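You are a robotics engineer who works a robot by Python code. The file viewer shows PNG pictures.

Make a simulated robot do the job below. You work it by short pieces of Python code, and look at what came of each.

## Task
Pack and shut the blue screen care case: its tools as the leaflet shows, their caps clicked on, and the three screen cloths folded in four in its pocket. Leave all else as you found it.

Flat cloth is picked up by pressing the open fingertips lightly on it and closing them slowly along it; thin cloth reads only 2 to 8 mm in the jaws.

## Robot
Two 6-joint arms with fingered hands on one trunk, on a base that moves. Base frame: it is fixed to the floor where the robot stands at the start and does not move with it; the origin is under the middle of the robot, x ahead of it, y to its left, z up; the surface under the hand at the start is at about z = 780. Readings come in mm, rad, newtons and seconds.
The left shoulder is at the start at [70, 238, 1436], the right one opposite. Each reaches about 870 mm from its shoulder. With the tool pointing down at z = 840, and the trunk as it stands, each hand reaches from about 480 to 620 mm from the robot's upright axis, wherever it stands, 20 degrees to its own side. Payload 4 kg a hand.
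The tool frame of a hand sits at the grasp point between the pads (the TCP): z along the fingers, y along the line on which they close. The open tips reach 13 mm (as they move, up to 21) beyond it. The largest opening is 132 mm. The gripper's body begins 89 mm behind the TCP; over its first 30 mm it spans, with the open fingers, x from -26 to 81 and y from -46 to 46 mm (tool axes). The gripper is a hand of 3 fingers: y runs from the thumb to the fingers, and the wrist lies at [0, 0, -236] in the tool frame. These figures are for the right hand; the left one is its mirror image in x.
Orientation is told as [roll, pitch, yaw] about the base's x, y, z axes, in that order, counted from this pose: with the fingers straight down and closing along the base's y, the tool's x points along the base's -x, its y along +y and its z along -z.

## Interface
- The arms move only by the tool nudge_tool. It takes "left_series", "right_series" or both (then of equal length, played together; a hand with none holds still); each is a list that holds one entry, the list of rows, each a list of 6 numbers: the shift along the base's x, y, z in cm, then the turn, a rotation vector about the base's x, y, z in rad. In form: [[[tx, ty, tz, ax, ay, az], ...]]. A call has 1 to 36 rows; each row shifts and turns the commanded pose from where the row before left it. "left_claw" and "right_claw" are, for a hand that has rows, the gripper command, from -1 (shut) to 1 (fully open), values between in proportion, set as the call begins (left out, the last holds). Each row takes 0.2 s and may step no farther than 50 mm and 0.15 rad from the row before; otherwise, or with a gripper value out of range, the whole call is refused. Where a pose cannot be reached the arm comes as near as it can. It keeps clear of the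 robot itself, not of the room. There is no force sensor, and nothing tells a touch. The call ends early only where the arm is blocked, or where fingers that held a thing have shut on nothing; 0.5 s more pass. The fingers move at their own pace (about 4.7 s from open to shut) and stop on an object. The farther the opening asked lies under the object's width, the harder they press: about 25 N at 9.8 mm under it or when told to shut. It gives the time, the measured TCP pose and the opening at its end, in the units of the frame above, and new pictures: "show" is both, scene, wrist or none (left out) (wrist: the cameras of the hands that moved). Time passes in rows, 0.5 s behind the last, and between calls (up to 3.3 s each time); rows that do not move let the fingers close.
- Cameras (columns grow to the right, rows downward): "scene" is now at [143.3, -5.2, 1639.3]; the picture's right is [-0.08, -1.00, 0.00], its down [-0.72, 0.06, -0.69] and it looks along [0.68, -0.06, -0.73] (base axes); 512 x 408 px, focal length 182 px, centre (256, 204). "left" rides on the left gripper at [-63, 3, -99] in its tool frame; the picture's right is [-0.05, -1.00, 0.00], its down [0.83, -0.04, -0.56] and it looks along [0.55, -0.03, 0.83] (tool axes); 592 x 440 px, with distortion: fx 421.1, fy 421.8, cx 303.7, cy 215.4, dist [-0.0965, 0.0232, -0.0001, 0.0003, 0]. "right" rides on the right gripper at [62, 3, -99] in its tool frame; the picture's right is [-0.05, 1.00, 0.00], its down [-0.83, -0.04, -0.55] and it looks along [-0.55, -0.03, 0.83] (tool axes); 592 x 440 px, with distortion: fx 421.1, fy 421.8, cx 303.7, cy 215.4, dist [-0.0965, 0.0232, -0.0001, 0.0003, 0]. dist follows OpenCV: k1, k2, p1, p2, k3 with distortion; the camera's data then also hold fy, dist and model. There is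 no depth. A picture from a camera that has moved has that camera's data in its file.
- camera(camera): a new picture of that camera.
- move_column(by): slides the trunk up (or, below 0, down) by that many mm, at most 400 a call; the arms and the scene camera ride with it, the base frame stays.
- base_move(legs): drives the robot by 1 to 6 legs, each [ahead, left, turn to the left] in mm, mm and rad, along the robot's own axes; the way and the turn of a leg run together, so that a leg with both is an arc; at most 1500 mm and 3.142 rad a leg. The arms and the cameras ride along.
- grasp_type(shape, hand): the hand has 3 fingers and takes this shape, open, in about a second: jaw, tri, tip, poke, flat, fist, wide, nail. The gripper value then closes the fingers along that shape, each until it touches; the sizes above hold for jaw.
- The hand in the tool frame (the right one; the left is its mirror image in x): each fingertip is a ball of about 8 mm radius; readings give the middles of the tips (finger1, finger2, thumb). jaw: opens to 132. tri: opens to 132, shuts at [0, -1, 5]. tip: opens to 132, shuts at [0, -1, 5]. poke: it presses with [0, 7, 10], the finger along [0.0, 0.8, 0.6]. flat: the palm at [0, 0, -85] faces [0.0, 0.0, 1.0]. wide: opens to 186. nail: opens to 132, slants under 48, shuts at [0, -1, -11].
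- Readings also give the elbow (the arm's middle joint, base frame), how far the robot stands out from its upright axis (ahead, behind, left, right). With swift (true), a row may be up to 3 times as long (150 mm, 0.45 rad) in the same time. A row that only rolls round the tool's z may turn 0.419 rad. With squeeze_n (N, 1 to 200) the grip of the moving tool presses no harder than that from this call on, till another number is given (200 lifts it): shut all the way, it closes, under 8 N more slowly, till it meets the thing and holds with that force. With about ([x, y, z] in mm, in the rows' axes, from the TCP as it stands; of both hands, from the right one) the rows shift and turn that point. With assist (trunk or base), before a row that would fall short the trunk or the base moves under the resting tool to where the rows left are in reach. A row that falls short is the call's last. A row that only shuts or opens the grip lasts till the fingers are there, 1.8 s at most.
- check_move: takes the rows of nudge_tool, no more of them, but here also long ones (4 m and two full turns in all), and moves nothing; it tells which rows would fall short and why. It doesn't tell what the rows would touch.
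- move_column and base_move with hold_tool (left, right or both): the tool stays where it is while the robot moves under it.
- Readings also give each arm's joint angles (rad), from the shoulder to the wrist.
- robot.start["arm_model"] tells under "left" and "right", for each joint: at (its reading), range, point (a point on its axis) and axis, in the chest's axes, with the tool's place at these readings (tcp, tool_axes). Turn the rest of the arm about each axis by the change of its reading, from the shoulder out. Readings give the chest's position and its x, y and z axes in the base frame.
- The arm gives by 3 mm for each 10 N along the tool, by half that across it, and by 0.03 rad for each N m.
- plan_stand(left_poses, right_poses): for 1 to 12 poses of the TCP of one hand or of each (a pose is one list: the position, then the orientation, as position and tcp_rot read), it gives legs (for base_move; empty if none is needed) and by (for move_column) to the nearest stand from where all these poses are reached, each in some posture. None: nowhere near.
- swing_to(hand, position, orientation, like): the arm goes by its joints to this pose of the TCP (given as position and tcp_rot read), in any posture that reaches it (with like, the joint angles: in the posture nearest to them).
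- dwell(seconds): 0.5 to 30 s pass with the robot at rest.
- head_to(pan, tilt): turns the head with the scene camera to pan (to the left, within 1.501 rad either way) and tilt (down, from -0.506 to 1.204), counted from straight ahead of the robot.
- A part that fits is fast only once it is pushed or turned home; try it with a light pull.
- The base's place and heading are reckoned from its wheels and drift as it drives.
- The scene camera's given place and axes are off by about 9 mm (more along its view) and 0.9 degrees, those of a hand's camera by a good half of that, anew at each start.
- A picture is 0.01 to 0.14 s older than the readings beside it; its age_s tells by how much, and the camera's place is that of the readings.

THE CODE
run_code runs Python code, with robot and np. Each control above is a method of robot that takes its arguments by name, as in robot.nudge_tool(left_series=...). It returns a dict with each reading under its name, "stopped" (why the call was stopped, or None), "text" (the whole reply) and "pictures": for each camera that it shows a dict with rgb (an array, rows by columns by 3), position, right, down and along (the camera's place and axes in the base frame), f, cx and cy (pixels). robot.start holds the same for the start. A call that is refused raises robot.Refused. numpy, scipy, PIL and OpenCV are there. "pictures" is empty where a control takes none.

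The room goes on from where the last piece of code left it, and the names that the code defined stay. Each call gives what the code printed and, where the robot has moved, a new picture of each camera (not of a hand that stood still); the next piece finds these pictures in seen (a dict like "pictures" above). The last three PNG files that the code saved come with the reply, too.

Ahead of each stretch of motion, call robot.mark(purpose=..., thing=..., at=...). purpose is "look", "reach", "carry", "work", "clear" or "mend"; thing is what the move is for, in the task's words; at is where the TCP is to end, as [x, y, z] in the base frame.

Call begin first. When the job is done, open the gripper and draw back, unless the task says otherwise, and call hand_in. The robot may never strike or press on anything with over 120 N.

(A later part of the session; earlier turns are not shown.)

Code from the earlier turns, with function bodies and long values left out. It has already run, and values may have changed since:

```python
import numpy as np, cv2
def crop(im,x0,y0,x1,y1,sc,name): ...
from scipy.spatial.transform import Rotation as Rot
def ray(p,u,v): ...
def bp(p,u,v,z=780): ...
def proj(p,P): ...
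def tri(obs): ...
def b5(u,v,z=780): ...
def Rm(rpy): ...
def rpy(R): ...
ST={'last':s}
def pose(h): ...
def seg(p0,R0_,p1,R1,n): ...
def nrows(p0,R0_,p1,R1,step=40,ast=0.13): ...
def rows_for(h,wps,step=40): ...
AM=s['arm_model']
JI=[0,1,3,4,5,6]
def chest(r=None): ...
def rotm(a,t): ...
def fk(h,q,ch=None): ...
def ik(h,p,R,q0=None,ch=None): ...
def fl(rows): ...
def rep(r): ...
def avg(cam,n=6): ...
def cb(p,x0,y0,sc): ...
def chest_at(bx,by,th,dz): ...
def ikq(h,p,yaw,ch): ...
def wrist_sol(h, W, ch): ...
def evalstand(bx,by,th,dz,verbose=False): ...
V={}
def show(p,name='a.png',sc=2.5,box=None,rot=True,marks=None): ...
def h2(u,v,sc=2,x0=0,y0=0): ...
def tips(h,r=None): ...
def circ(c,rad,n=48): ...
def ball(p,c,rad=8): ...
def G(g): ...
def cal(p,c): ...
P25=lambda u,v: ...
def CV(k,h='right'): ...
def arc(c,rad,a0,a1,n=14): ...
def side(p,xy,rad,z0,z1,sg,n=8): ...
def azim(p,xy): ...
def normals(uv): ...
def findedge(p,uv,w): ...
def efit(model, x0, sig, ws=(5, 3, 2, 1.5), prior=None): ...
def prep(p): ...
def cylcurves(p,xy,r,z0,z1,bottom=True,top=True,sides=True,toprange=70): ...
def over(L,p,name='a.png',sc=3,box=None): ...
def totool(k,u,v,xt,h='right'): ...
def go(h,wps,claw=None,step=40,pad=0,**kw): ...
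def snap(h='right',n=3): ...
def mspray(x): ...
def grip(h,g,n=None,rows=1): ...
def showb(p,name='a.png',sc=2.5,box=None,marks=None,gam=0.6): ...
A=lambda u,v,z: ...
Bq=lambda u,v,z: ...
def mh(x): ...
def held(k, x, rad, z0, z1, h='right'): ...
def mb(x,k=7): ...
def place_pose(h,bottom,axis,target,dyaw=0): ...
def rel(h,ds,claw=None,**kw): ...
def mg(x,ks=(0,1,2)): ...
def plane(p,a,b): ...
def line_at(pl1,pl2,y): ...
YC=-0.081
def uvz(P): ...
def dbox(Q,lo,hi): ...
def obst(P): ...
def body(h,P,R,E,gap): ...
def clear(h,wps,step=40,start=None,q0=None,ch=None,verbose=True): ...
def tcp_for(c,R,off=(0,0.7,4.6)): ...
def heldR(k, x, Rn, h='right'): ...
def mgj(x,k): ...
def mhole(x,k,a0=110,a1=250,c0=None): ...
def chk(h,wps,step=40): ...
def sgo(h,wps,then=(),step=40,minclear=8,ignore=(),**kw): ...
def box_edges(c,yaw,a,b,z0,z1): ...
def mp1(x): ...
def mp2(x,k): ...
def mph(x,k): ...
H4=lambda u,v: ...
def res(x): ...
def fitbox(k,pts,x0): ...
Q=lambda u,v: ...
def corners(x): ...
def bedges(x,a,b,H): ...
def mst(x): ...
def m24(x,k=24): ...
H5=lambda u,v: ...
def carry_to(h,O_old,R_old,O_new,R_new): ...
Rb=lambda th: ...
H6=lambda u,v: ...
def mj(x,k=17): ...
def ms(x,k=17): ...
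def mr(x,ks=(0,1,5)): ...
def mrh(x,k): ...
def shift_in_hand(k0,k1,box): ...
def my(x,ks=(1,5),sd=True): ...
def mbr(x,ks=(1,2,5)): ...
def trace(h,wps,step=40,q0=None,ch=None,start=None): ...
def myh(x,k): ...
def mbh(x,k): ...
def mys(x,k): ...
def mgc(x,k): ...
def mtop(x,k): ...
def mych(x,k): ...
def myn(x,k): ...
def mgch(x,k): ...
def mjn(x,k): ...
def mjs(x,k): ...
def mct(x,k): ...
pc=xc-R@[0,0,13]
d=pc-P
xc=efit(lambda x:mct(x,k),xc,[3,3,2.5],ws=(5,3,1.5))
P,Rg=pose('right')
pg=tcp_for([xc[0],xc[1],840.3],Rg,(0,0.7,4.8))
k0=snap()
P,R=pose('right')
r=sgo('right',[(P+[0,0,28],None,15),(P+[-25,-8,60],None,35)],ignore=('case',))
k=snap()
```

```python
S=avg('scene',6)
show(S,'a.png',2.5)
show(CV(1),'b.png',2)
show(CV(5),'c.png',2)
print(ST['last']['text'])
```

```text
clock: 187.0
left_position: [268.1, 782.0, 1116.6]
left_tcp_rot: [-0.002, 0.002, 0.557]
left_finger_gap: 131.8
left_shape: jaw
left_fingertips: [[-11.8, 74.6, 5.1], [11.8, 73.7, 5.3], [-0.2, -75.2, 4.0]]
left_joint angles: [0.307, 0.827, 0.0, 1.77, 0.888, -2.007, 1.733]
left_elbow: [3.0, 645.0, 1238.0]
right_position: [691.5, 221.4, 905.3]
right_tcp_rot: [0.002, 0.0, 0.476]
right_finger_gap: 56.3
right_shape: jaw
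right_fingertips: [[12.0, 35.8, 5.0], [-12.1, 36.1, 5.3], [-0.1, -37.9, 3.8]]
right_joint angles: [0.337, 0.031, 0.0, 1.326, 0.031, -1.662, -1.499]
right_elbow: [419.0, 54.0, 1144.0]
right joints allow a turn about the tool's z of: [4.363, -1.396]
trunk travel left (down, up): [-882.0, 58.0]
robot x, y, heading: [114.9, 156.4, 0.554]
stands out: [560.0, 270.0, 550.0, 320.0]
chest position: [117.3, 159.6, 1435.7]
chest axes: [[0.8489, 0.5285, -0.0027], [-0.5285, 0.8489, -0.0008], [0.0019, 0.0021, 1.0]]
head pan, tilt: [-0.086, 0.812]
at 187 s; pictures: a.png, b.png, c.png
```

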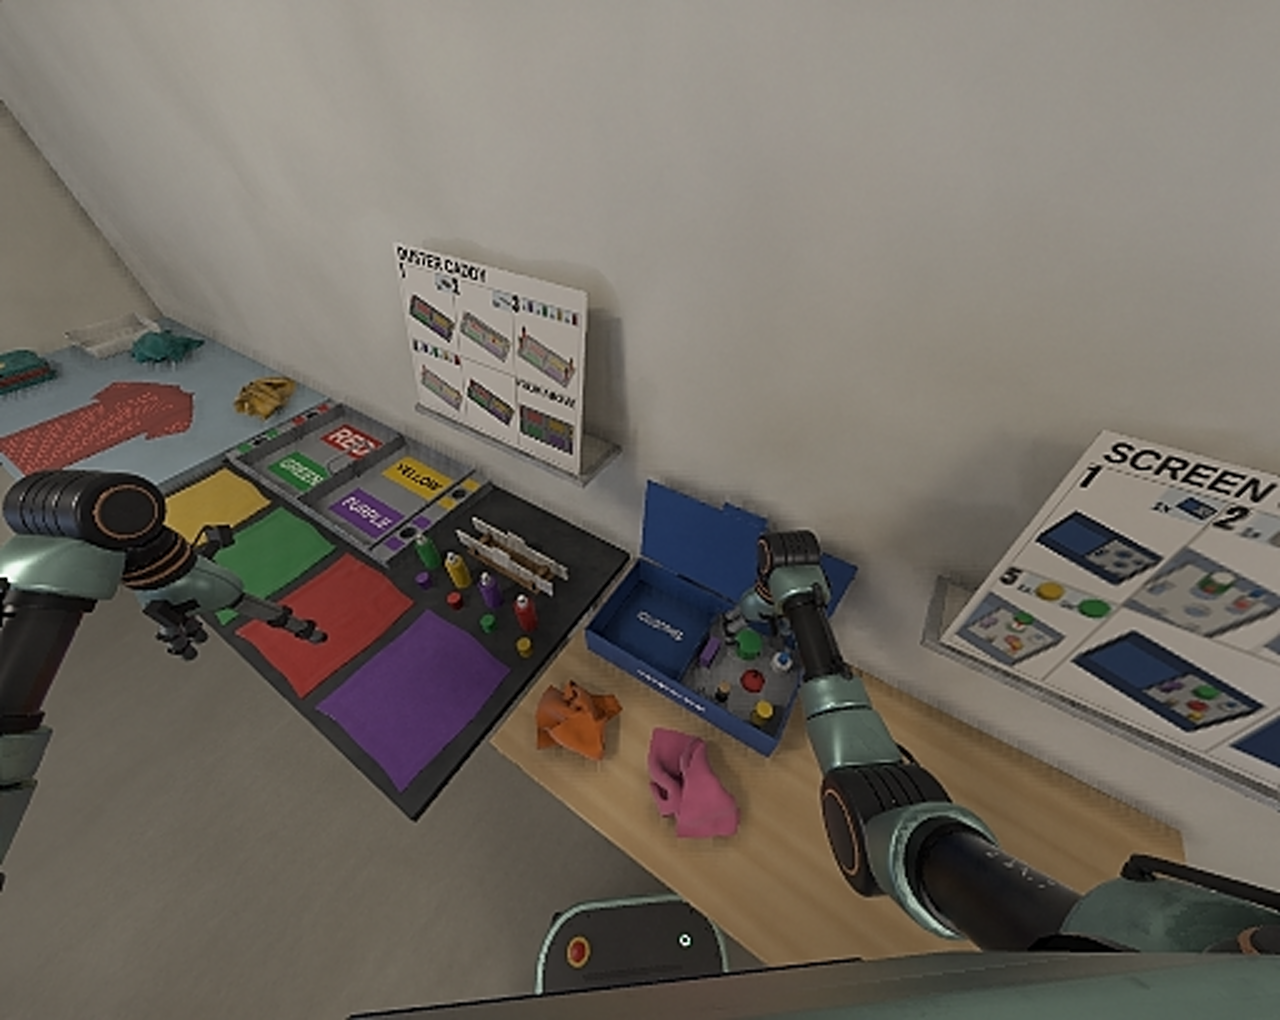

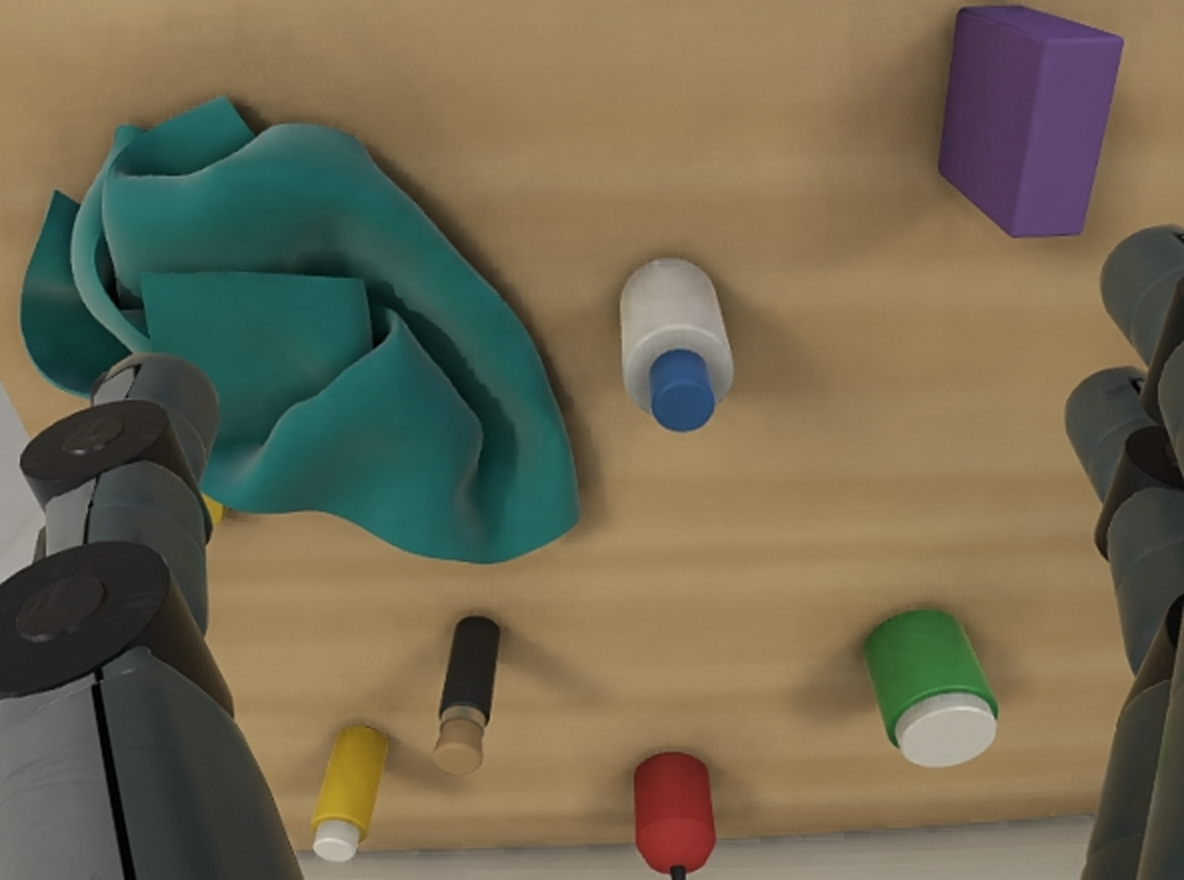

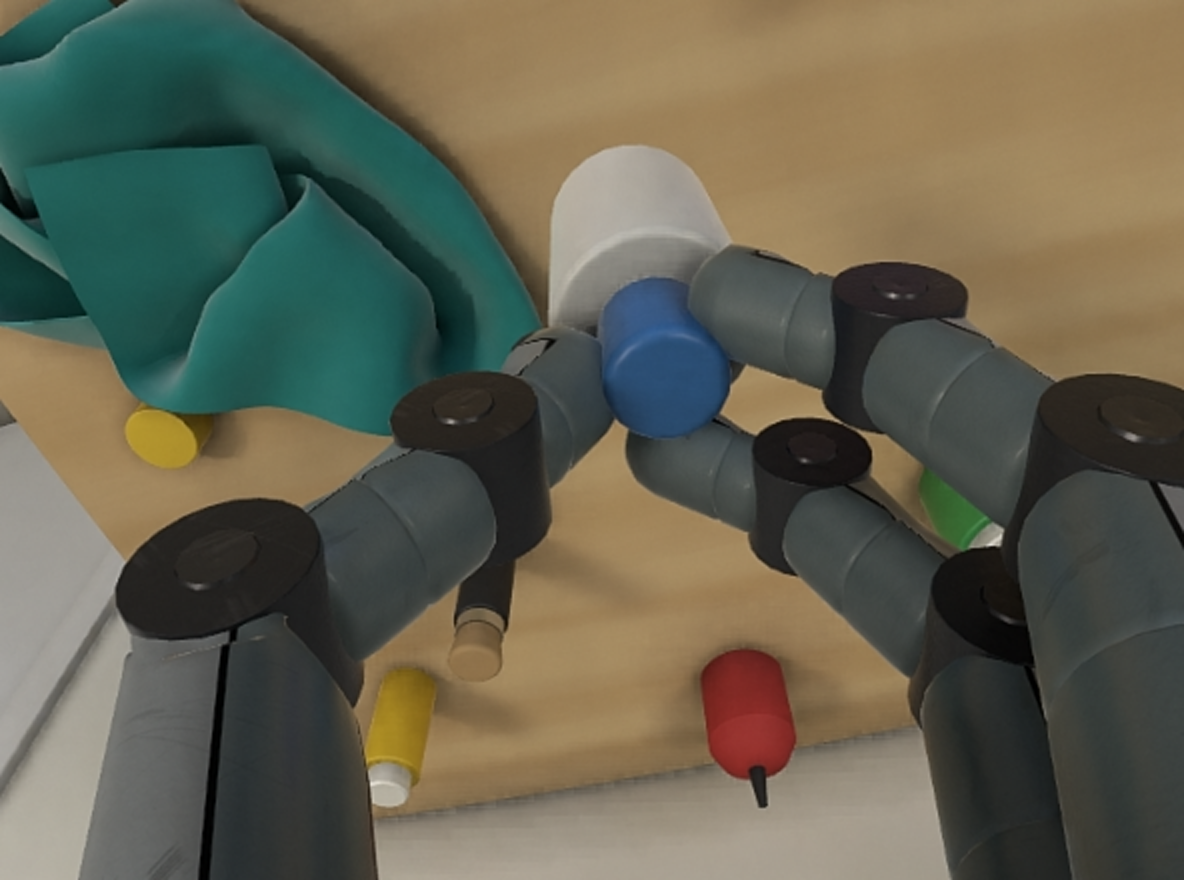

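```python
print(AM['right']['range'],AM['left']['range'],JI)
print(AM['right']['point'],AM['right']['tcp'])
c=np.array([430,-320,820.])
for k in sorted(V):
    p=V[k]
    if 'fy' not in p: continue
    d=(c-np.array(p['position']))@p['along']
    if d>50:
        uv=proj(p,c)[0]
        if -30<uv[0]<620 and -30<uv[1]<470: print(k,np.round(p['position']),uv.round(),round(d))
print(tri([(CV(1),70.7,136),(CV(5),12.7,84)]))
print(tri([(CV(1),181,140),(CV(5),133,73)]))
print(tri([(CV(1),195,154),(CV(5),151,88)]))
```

```text
[[-1.15192, 2.96706], [-0.40143, 2.56563], [0.0, 0.0], [0.03491, 2.51327], [-2.86234, 2.86234], [-2.00713, 2.00713], [-3.00197, 3.00197]] [[-1.15192, 2.96706], [-0.40143, 2.56563], [0.0, 0.0], [0.03491, 2.51327], [-2.86234, 2.86234], [-2.00713, 2.00713], [-3.00197, 3.00197]] [0, 1, 3, 4, 5, 6]
[[65.9, -169.9, 0.4], [65.9, -239.7, 0.3], [131.7, -206.8, -61.6], [305.9, -130.0, -184.1], [407.5, -102.6, -186.2], [610.9, -62.6, -130.8], [611.2, -62.5, -185.8]] [612.0, -62.1, -367.2]
1 [ 307. -192. 1045.] [134. 203.] 265
2 [ 348. -184.  985.] [ 47. 200.] 193
3 [ 372. -188.  945.] [-27. 199.] 147
4 [ 371. -188.  945.] [-25. 199.] 147
5 [ 377. -167. 1049.] [ 94. 145.] 247
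(array([ 378.7, -346.3,  823. ]), [0.0, 0.0])
(array([ 403.4, -293.1,  793.4]), [0.3, 0.3])
(array([ 416. , -288.2,  790.7]), [0.2, 0.2])
at 187 s; pictures: none, as the robot has not moved
```

```python
p0=robot.start['pictures']['scene']
showb(p0,'a.png',2.5)
print(robot.start['stands out'])
showb(S,'b.png',5,(150,280,400,408))
```

```text
[660.0, 240.0, 550.0, 310.0]
at 187 s; pictures: a.png, b.png
```

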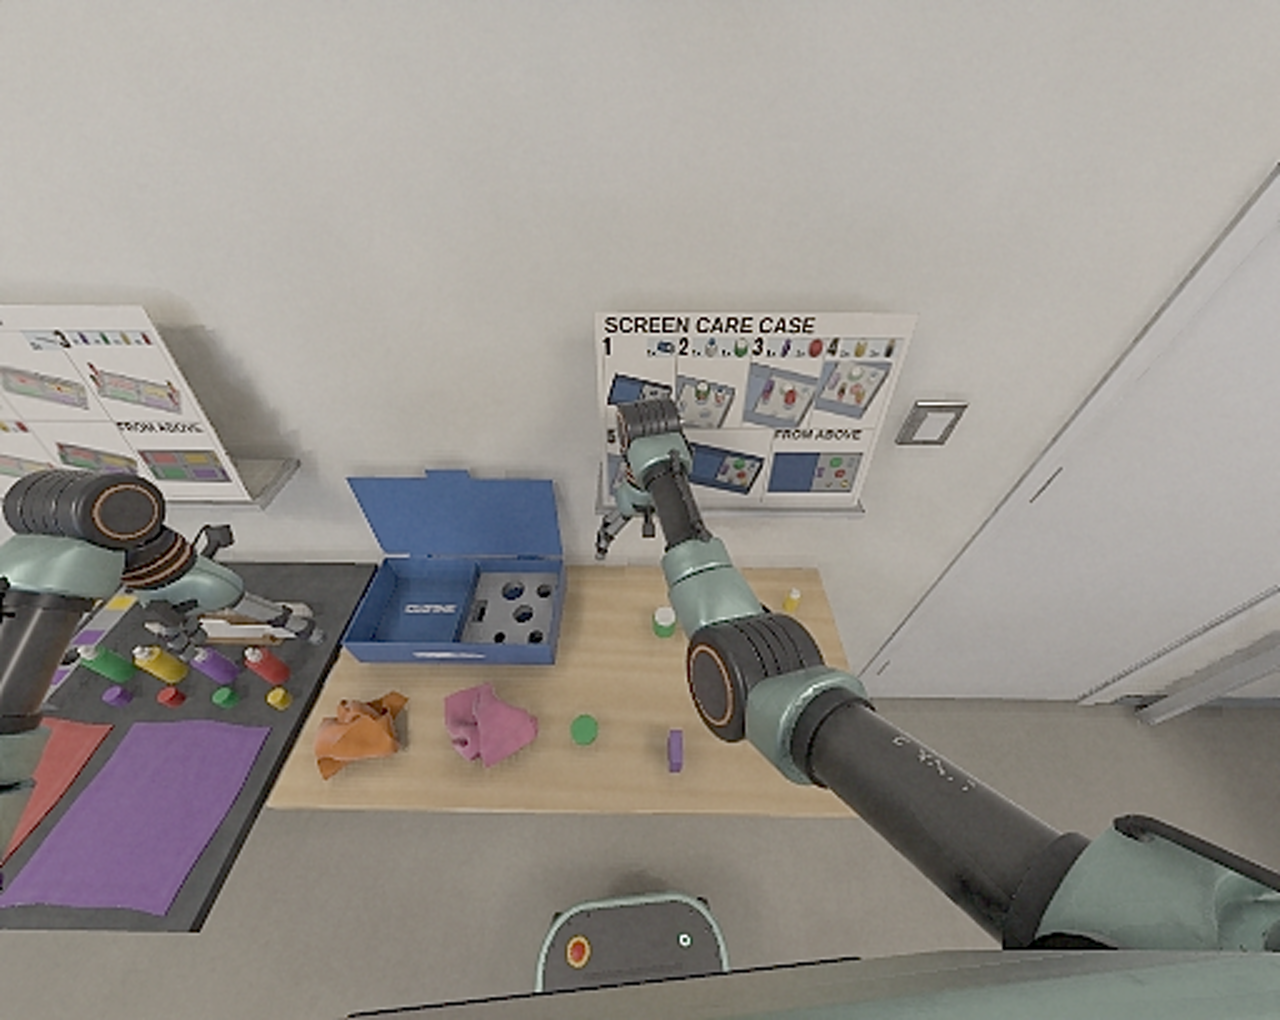

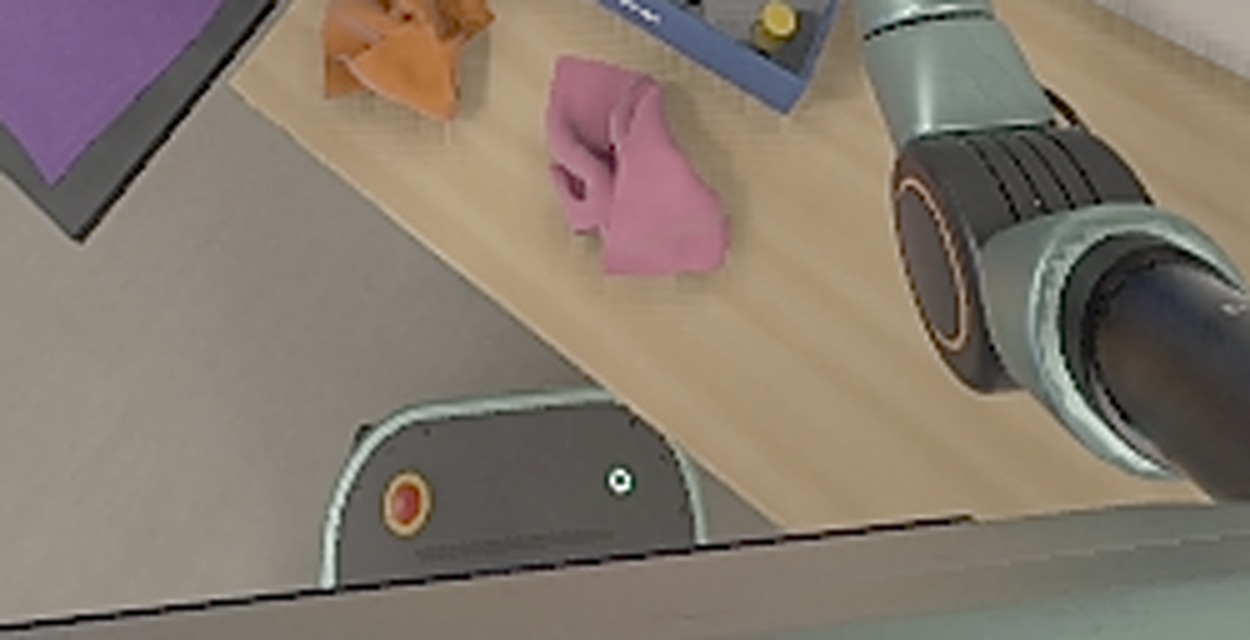

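```python
RT=Rot.from_euler('z',YC).as_matrix()
def W(u,v=None,z=None):
    a=np.array(u if v is None else [u,v,z],float);return a@RT.T
def U(P): return np.array(P,float)@RT
def Rzy(z,y):
    z=np.array(z,float);z/=np.linalg.norm(z);y=np.array(y,float);y=y-z*(y@z);y/=np.linalg.norm(y)
    return RT@np.stack([np.cross(y,z),y,z],1)
def Rin(h,al,ph=0,yaw=0):
    # al: lean inward from straight down (in the hanging cloth's plane); ph: that plane turned about v so that the fingers point away from the robot
    s=1 if h=='right' else -1
    M=Rot.from_euler('z',yaw).as_matrix()@Rot.from_euler('y',-ph).as_matrix()
    return Rzy(M@[0,s*np.sin(al),-np.cos(al)],M@[1,0,0])
def tq(h,P,R,ch,q0=None):
    q0=q0 if q0 is not None else ([0.3,0.3,0,1.5,0.3,-1.5,0])
    q,e=ik(h,P,R,q0,ch);return np.round(q[JI],2).tolist(),round(e,1)
for ub,vb,dz in[(85,-80,0),(85,-80,-80),(50,-80,-80)]:
    b=W(ub,vb,0);ch=chest_at(b[0],b[1],YC,dz);print('stand',ub,vb,dz)
    K=[('teal','right',(405,-314,823),Rin('right',.6,.8)),('hang','right',(470,-100,1230),Rin('right',1.0,0)),
       ('hang2','right',(470,-100,1230),Rin('right',1.4,0)),
       ('B','left',(470,-20,940),Rin('left',1.4,0)),('strR','right',(400,-190,1110),Rin('right',.8,0)),('strL','left',(400,110,1110),Rin('left',.8,0)),
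       ('layR','right',(620,-190,850),Rin('right',.8,0)),('layL','left',(620,110,850),Rin('left',.8,0)),
       ('endR','right',(360,-190,800),Rin('right',.6,.6)),('endL','left',(360,110,800),Rin('left',.6,.6)),
       ('pock','left',(652,464,800),Rin('left',0,.4)),('pock2','left',(600,464,800),Rin('left',0,.4)),('pink','left',(426,275,800),Rin('left',0,0)),('or','left',(413,504,800),Rin('left',0,0))]
    for n,h,P,R in K: print('  ',n,tq(h,W(P),R,ch))
```

```text
stand 85 -80 0
   teal ([-0.55, 0.35, 1.5, 1.71, -0.64, -1.31], np.float64(0.0))
   hang ([0.17, -0.08, 2.27, 1.13, -2.01, 0.77], np.float64(9.7))
   hang2 ([0.02, 0.08, 2.15, 1.49, -1.63, 0.6], np.float64(0.0))
   B ([-0.0, 0.12, 1.21, 1.53, -1.55, -0.36], np.float64(0.0))
   strR ([-0.21, 0.35, 2.37, 1.18, -1.75, 0.58], np.float64(0.0))
   strL ([-0.39, 1.14, 2.29, 1.7, -1.1, 0.45], np.float64(0.0))
   layR ([0.56, 0.07, 0.55, 0.9, -1.3, -0.38], np.float64(0.0))
   layL ([0.74, 0.19, 0.19, 0.99, -1.29, -0.61], np.float64(0.4))
   endR ([-0.6, 0.01, 1.61, 1.06, -0.71, -0.92], np.float64(0.0))
   endL ([-0.6, 0.25, 1.57, 1.34, -0.69, -0.97], np.float64(0.0))
   pock ([0.65, 0.48, 0.19, 0.82, -0.6, -0.84], np.float64(16.7))
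   pock2 ([0.38, 0.53, 0.55, 0.86, -0.74, -0.7], np.float64(0.0))
   pink ([-0.2, 0.34, 1.54, 0.34, -1.35, -0.01], np.float64(0.0))
   or ([-0.05, 0.73, 0.98, 0.85, -1.1, -0.43], np.float64(0.0))
stand 85 -80 -80
   teal ([-0.71, 0.51, 1.85, 1.56, -0.54, -0.96], np.float64(0.0))
   hang ([0.37, -0.01, 2.31, 1.32, -2.01, 1.06], np.float64(19.3))
   hang2 ([0.18, 0.09, 2.26, 1.53, -1.64, 0.87], np.float64(0.0))
   B ([-0.09, 0.16, 1.56, 1.56, -1.56, -0.09], np.float64(0.0))
   strR ([-0.02, 0.47, 2.49, 1.38, -1.8, 0.89], np.float64(0.0))
   strL ([-0.31, 1.57, 2.37, 2.06, -0.89, 0.48], np.float64(11.6))
   layR ([0.4, 0.08, 1.07, 0.87, -1.53, -0.09], np.float64(0.0))
   layL ([0.44, 0.24, 0.98, 1.01, -1.57, -0.19], np.float64(0.0))
   endR ([-0.74, 0.02, 1.95, 0.88, -0.83, -0.66], np.float64(0.0))
   endL ([-0.75, 0.37, 1.91, 1.19, -0.7, -0.64], np.float64(0.0))
   pock ([0.42, 0.58, 0.78, 0.73, -0.95, -0.5], np.float64(0.0))
   pock2 ([0.16, 0.67, 1.07, 0.82, -0.96, -0.37], np.float64(0.0))
   pink ([-0.26, 0.46, 1.83, 0.44, -1.55, 0.11], np.float64(0.0))
   or ([-0.25, 0.95, 1.32, 1.02, -1.18, -0.22], np.float64(0.0))
stand 50 -80 -80
   teal ([-0.61, 0.48, 1.8, 1.48, -0.6, -0.87], np.float64(0.0))
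   hang ([0.44, -0.03, 2.18, 1.27, -2.01, 0.99], np.float64(17.0))
   hang2 ([0.27, 0.08, 2.13, 1.52, -1.66, 0.83], np.float64(0.0))
   B ([0.02, 0.15, 1.45, 1.55, -1.57, -0.1], np.float64(0.0))
   strR ([0.09, 0.36, 2.38, 1.32, -1.91, 0.84], np.float64(0.0))
   strL ([-0.11, 1.17, 2.29, 1.83, -1.25, 0.62], np.float64(0.0))
   layR ([0.55, 0.07, 0.83, 0.86, -1.48, -0.16], np.float64(0.0))
   layL ([0.61, 0.21, 0.7, 0.97, -1.52, -0.29], np.float64(0.0))
   endR ([-0.63, 0.02, 1.91, 0.84, -0.87, -0.6], np.float64(0.0))
   endL ([-0.64, 0.35, 1.87, 1.14, -0.76, -0.58], np.float64(0.0))
   pock ([0.67, 0.52, 0.42, 0.68, -0.86, -0.64], np.float64(0.0))
   pock2 ([0.33, 0.6, 0.89, 0.76, -0.96, -0.45], np.float64(0.0))
   pink ([-0.14, 0.41, 1.73, 0.4, -1.58, 0.06], np.float64(0.0))
   or ([-0.08, 0.86, 1.22, 0.92, -1.27, -0.28], np.float64(0.0))
at 187 s; pictures: none, as the robot has not moved
```

```python
def leg_to(x,y,th):
    x0,y0,t0=ST['last']['robot x, y, heading'];d=Rot.from_euler('z',-t0).as_matrix()[:2,:2]@[x-x0,y-y0];a=th-t0
    Vm=np.eye(2) if abs(a)<1e-6 else np.array([[np.sin(a),np.cos(a)-1],[1-np.cos(a),np.sin(a)]])/a
    s=np.linalg.solve(Vm,d);return [float(s[0]),float(s[1]),float(a)]
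B1=W(55,-50,0)
Pt=W(345,-355,955);Rt_=Rzy([.42,.28,-.86],[.85,.2,.5])
x0,y0,t0=ST['last']['robot x, y, heading'];M=Rot.from_euler('z',t0-YC).as_matrix()
Pn=M@(Pt-B1)+[x0,y0,0];Rn=M@Rt_
print(Pn,rpy(Rn),leg_to(B1[0],B1[1],YC))
p,R=pose('right')
wps=[(p+[-25,-10,35],None),(Pn,Rn)]
print(chk('right',wps));clear('right',wps)
trace('right',wps)
```

```text
[522.   49.6 955. ] [ 0.5  0.2 -0.7] [-113.6040514390848, -193.0234236589432, -0.635]
every row is in reach
rows 13 ikerr 0.0 q [-0.96, 1.14, 0.0, 2.24, 0.52, -0.54, 0.51] near {}
[679. 216. 923.] [0.3, 0.02, 1.42, 0.02, -1.73, -1.49] 0.0
[666. 211. 940.] [0.27, 0.02, 1.53, 0.02, -1.8, -1.49] 0.0
[653. 197. 942.] [0.19, 0.07, 1.63, 0.12, -1.8, -1.37] 0.0
[640. 182. 943.] [0.12, 0.13, 1.72, 0.23, -1.79, -1.23] 0.0
[627. 167. 944.] [0.03, 0.2, 1.81, 0.34, -1.75, -1.09] 0.0
[614. 153. 946.] [-0.06, 0.28, 1.89, 0.45, -1.69, -0.94] 0.0
[601. 138. 947.] [-0.15, 0.37, 1.96, 0.55, -1.6, -0.79] 0.0
[588. 123. 948.] [-0.26, 0.47, 2.03, 0.64, -1.49, -0.63] 0.0
[575. 108. 950.] [-0.37, 0.58, 2.09, 0.72, -1.34, -0.47] 0.0
[561.  94. 951.] [-0.5, 0.7, 2.14, 0.77, -1.16, -0.3] 0.0
[548.  79. 952.] [-0.64, 0.84, 2.18, 0.78, -0.96, -0.11] 0.0
[535.  64. 954.] [-0.79, 0.98, 2.22, 0.73, -0.74, 0.14] 0.0
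[522.  50. 955.] [-0.96, 1.14, 2.24, 0.52, -0.54, 0.51] 0.0
at 187 s; pictures: scene
```

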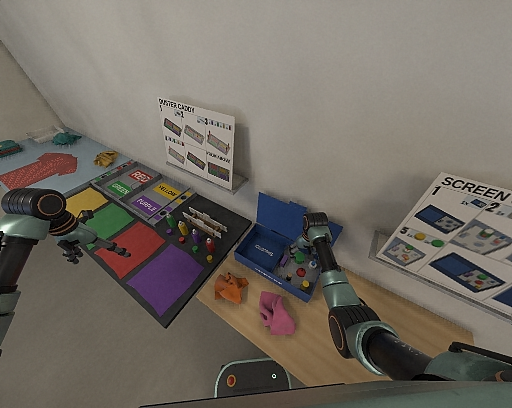

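```python
B1=W(50,-50,0)
Pt=W(365,-335,945);Rt_=Rzy([.3,.22,-.93],[.88,.25,.4])
Pn=M@(Pt-B1)+[x0,y0,0];Rn=M@Rt_
wps=[(p+[-25,-10,35],None),(Pn,Rn)]
robot.mark(purpose='clear',thing='screen care case',at=[float(a) for a in Pn])
sgo('right',wps,step=45,ignore=('case',),claw=G(60))
robot.mark(purpose='reach',thing='teal screen cloth',at=[float(a) for a in Pt])
r=robot.base_move(legs=[leg_to(B1[0],B1[1],YC)]);rep(r);print(r['robot x, y, heading'])
k=snap('right');kl=snap('left');print(k,kl)
show(CV(k),'a.png',2);show(CV(kl,'left'),'b.png',2)
S=avg('scene',4);show(S,'c.png',2.5)
```

```text
rows 11 ikerr 0.0 q [-0.63, 0.7, 0.0, 2.22, 0.65, -1.11, 0.07] near {}
left [267.9, 781.4, 1116.9] [-0.002, 0.002, 0.557] gap 131.8 | right [532.2, 79.2, 945.5] [0.36, 0.115, -0.691] gap 59.8 | t 189.8 stopped None
left [542.1, 351.5, 1117.7] [0.0, 0.0, -0.089] gap 131.8 | right [331.7, -368.4, 945.5] [0.36, 0.115, -1.335] gap 59.8 | t 192.4 stopped None
[46.5, -54.3, -0.089]
82 83
at 192 s; pictures: scene, right, left, a.png, b.png, c.png
```

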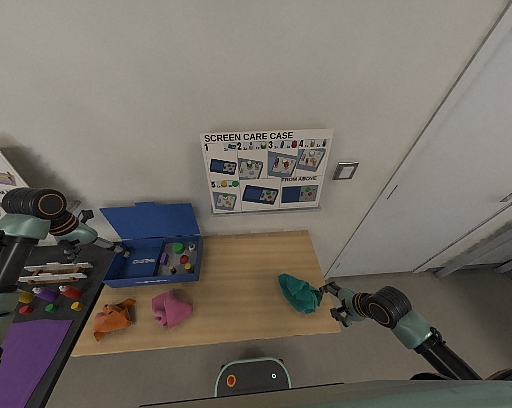

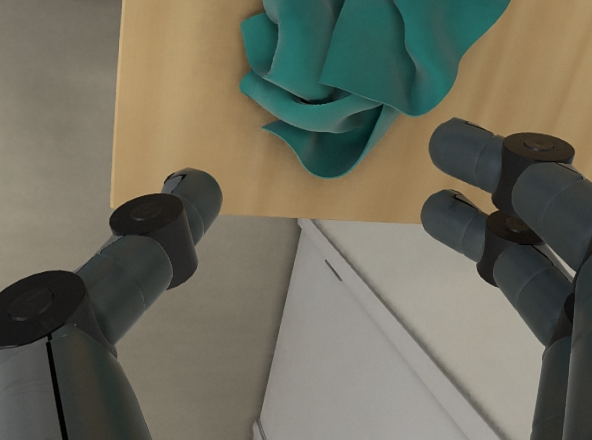

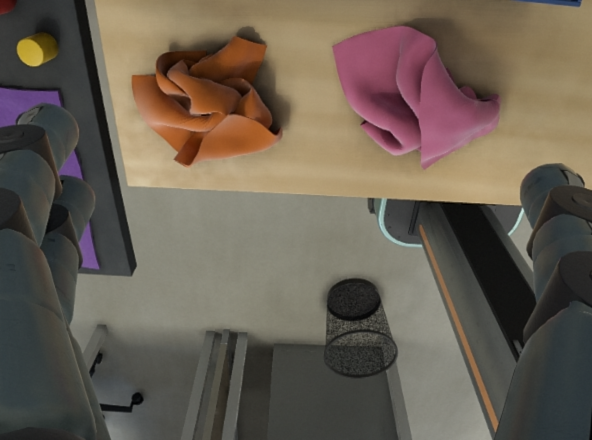

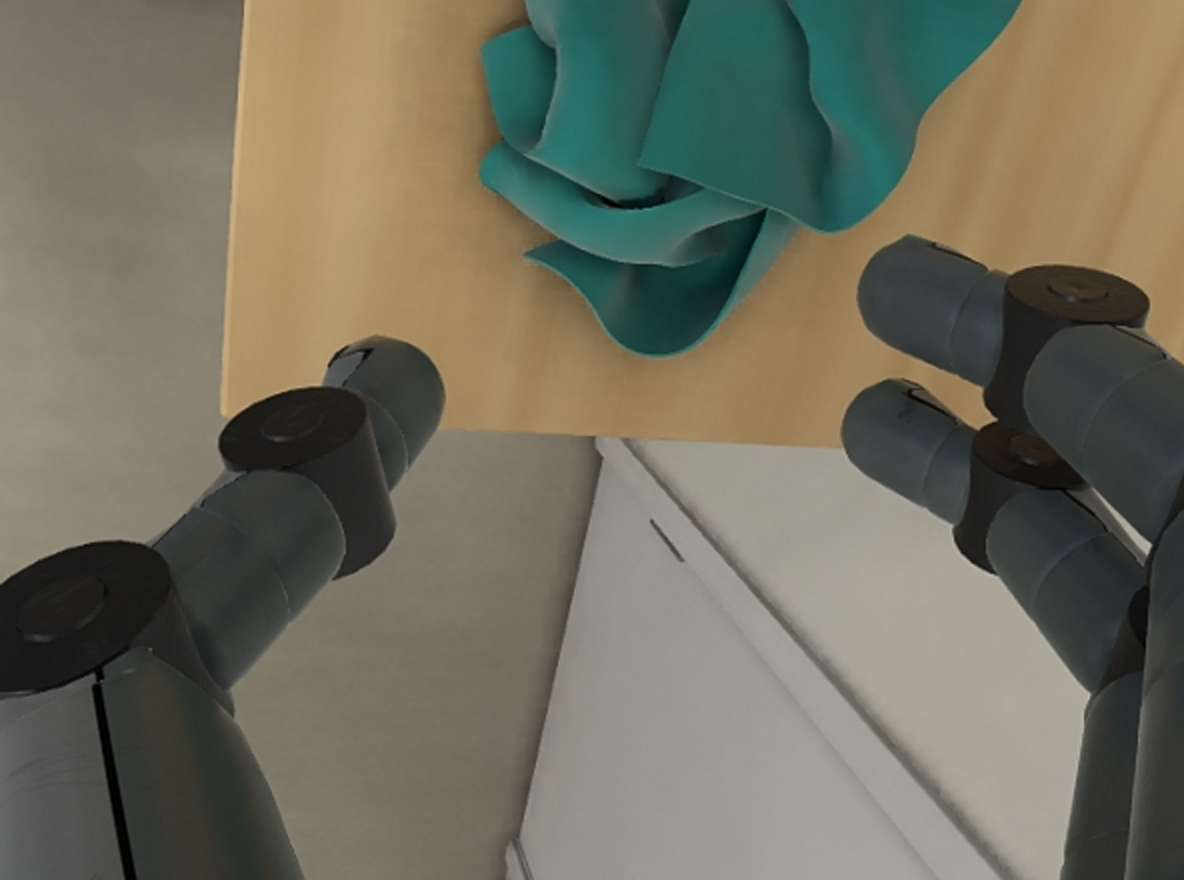

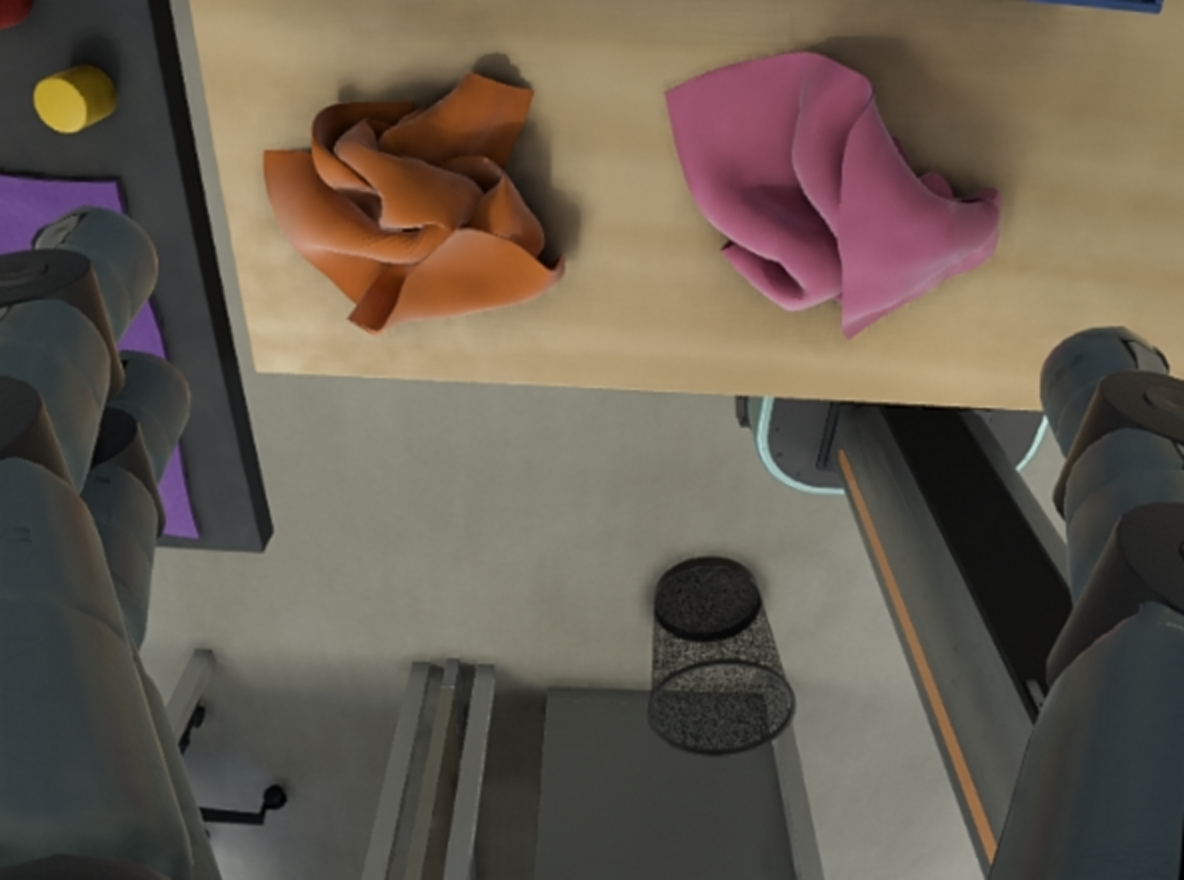

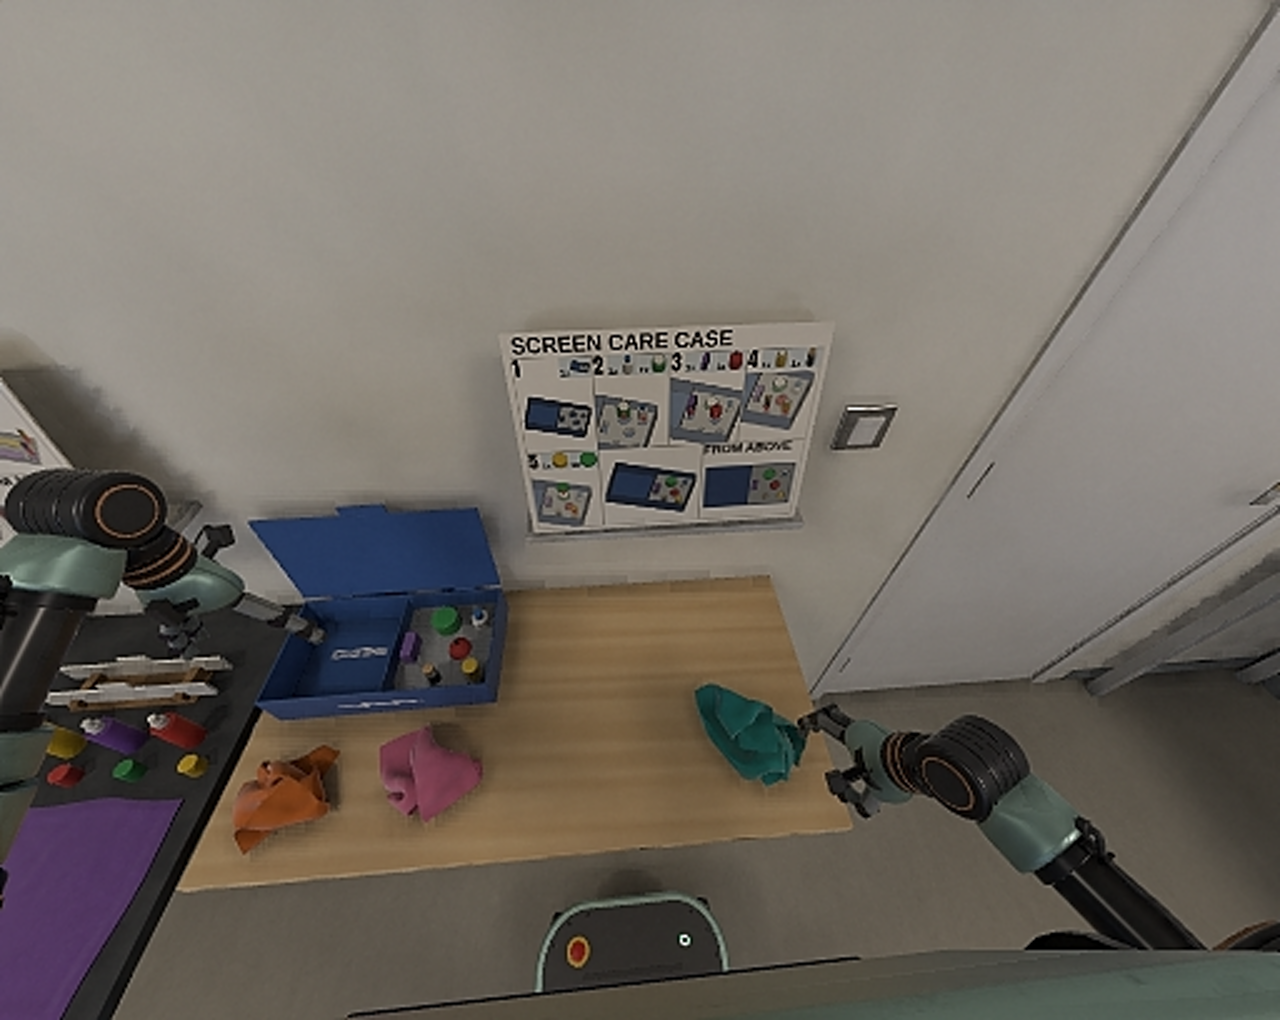

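```python
p=CV(82)
print('table corner',U(bp(p,*h2(221,414,2,0,0),779.5)),U(bp(p,*h2(840,448,2,0,0),779.5)),U(bp(p,*h2(246,0,2,0,0),779.5)))
def t2(*o): 
    X,e=tri([(CV(k,V[k].get('hand','right')) if not isinstance(k,dict) else k,*h2(u,v,2,0,0)) for k,u,v in o]);return U(X).round(1),e
print('top',t2((1,141,272),(5,25,168),(82,638,164)))
print('lowright',t2((1,55,189),(82,523,255)))
print('near',t2((1,225,96),(82,481,48)))
print('knob',t2((1,122,125),(82,482,170)))
showb(p,'a.png',4,(220,0,480,200),gam=.7)
```

```text
table corner [ 298.9 -415.7  779.5] [ 542.1 -418.5  779.5] [ 299.7 -294.2  779.5]
top (array([ 405.7, -316.8,  820. ]), [0.7, 0.3, 0.4])
lowright (array([ 385.6, -351.8,  792.7]), [0.7, 0.7])
near (array([ 366.3, -294.3,  778.5]), [0.6, 0.6])
knob (array([ 371.3, -329.3,  781.1]), [0.3, 0.3])
at 192 s; pictures: a.png
```

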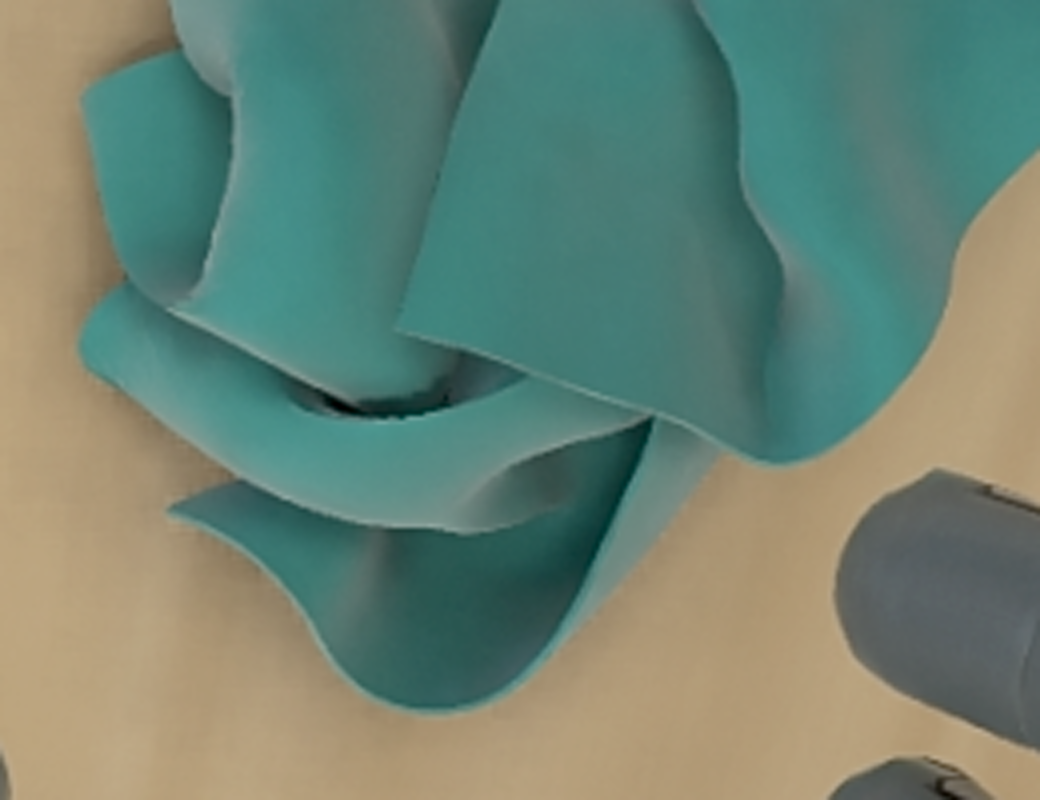

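```python
def hitline(pa,uv,pb,poly):
    # 3D point on the ray of uv (2x px) in pa whose picture in pb lies on the polyline poly (2x px)
    o,d=ray(pa,*h2(uv[0],uv[1],2,0,0));ts=np.arange(30,900,.5);X=o+ts[:,None]*d
    q=(proj(pb,X)+.5)*2-.5;poly=np.array(poly,float);best=np.full(len(q),1e9)
    for a,b in zip(poly[:-1],poly[1:]):
        t=np.clip((q-a)@(b-a)/((b-a)@(b-a)),0,1);best=np.minimum(best,np.linalg.norm(q-a-t[:,None]*(b-a),axis=1))
    best[(X-pb['position'])@pb['along']<20]=1e9
    i=best.argmin();return U(X[i]).round(1),round(best[i],1)
p82=dict(CV(82));p82['position']=p82['position']+W(3,1.5,0)
for uv in[(638,164),(670,173),(700,186),(765,208),(805,228)]: print(hitline(p82,uv,CV(5),[(25,168),(75,278),(130,385),(160,407)]))
for uv in[(650,125),(662,75),(688,0)]: print(hitline(p82,uv,CV(1),[(141,272),(250,272),(362,280)]))
print('roll edge')
for uv in[(525,155),(560,172),(600,192)]: print(hitline(p82,uv,CV(1),[(108,175),(103,215),(115,275)]))
print('loop edge')
for uv in[(570,240),(620,258),(672,266),(720,243)]: print(hitline(p82,uv,CV(1),[(115,150),(85,200),(73,245),(85,300),(130,350)]))
```

```text
(array([ 407.1, -315.2,  822.7]), np.float64(0.3))
(array([ 416.7, -315.9,  824. ]), np.float64(0.3))
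(array([ 427. , -318. ,  823.8]), np.float64(0.1))
(array([ 449.4, -320.7,  824.9]), np.float64(0.1))
(array([ 466.7, -324.6,  822.8]), np.float64(0.4))
(array([ 473.3, -305.9,  674.9]), np.float64(0.0))
(array([ 433.6, -288.2,  766.5]), np.float64(0.0))
(array([ 431.4, -265.1,  779.3]), np.float64(0.0))
roll edge
(array([ 377.2, -318.7,  814.2]), np.float64(5.1))
(array([ 386.5, -321.3,  818.5]), np.float64(0.1))
(array([ 399.4, -324.9,  817.9]), np.float64(0.1))
loop edge
(array([ 397.1, -341.3,  807.1]), np.float64(0.2))
(array([ 413. , -344.1,  809.9]), np.float64(0.3))
(array([ 436.1, -346.2,  799.8]), np.float64(0.1))
(array([ 440. , -333.7,  820. ]), np.float64(24.5))
at 192 s; pictures: none, as the robot has not moved
```

```python
def nz(a): a=np.array(a,float);return a/np.linalg.norm(a)
c=np.array([404,-317,823.]);e2=nz([.988,-.156,0]);e1=nz([.29,.85,-.44]);n=nz(np.cross(e2,e1));print(n)
Rg=Rzy([.5,.6,-.62],n);zg=U(Rg[:,2]);yg=U(Rg[:,1]);zi=nz(zg-n*(zg@n))
pin=c+18*e1+20*e2
Pg=pin+5*n-5*zg
pre=Pg-48*zi+6*n
print(pin,pre,rpy(Rg))
robot.mark(purpose='reach',thing='teal screen cloth',at=[float(a) for a in W(Pg)])
sgo('right',[(W(pre-35*zg),Rg),(W(pre),Rg)],then=[(W(Pg),Rg)],claw=G(22),step=35,pad=1)
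k=snap('right');print(k)
showb(CV(k),'a.png',2,marks=[[W(pin)],[W(c)]],gam=.7)
```

```text
[0.1 0.4 0.9]
[ 429.  -304.8  815.1] [ 401.4 -338.5  847.5] [ 0.9 -0.2 -0.6]
rows 11 ikerr 0.0 q [-0.33, 0.39, 0.0, 1.38, 1.52, -0.81, -1.9] near {'table': (21, 10, 8)}
left [542.4, 352.1, 1117.3] [-0.002, 0.0, -0.089] gap 131.8 | right [372.7, -369.0, 847.8] [0.887, -0.185, -0.625] gap 23.0 | t 194.9 stopped None
84
at 195 s; pictures: scene, right, a.png
```

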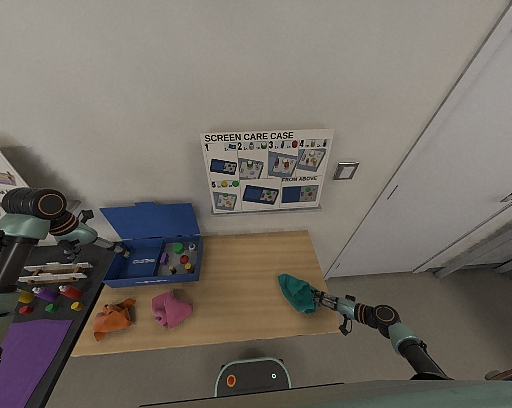

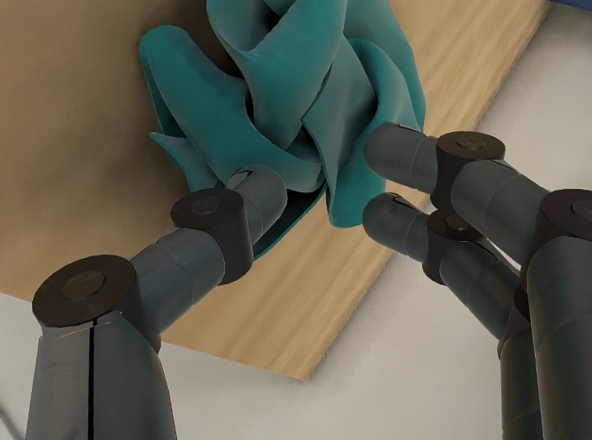

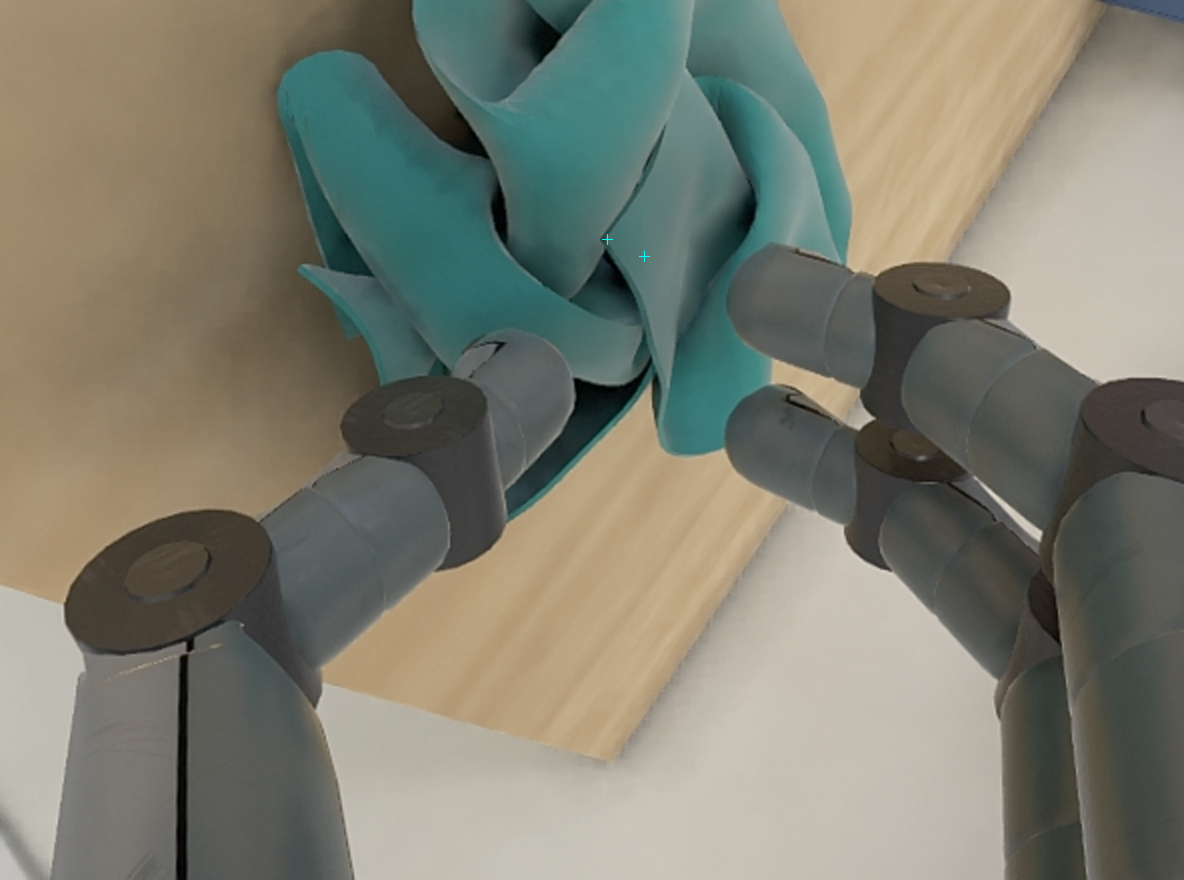

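```python
Pg=pin+7*n-5*zg
sgo('right',[(W(Pg-30*zi),Rg,20),(W(Pg),Rg,12)],pad=1,minclear=5)
k=snap('right');print(k)
showb(CV(k),'a.png',2,marks=[[W(pin)],[W(c)]],gam=.7)
```

```text
rows 4 ikerr 0.0 q [-0.33, 0.39, 0.0, 1.39, 1.51, -0.81, -1.89] near {'table': (23, 3, 8)}
left [542.8, 352.3, 1117.1] [-0.002, 0.002, -0.089] gap 131.8 | right [401.0, -337.6, 824.7] [0.887, -0.185, -0.625] gap 23.0 | t 196.2 stopped None
85
at 196 s; pictures: scene, right, a.png
```

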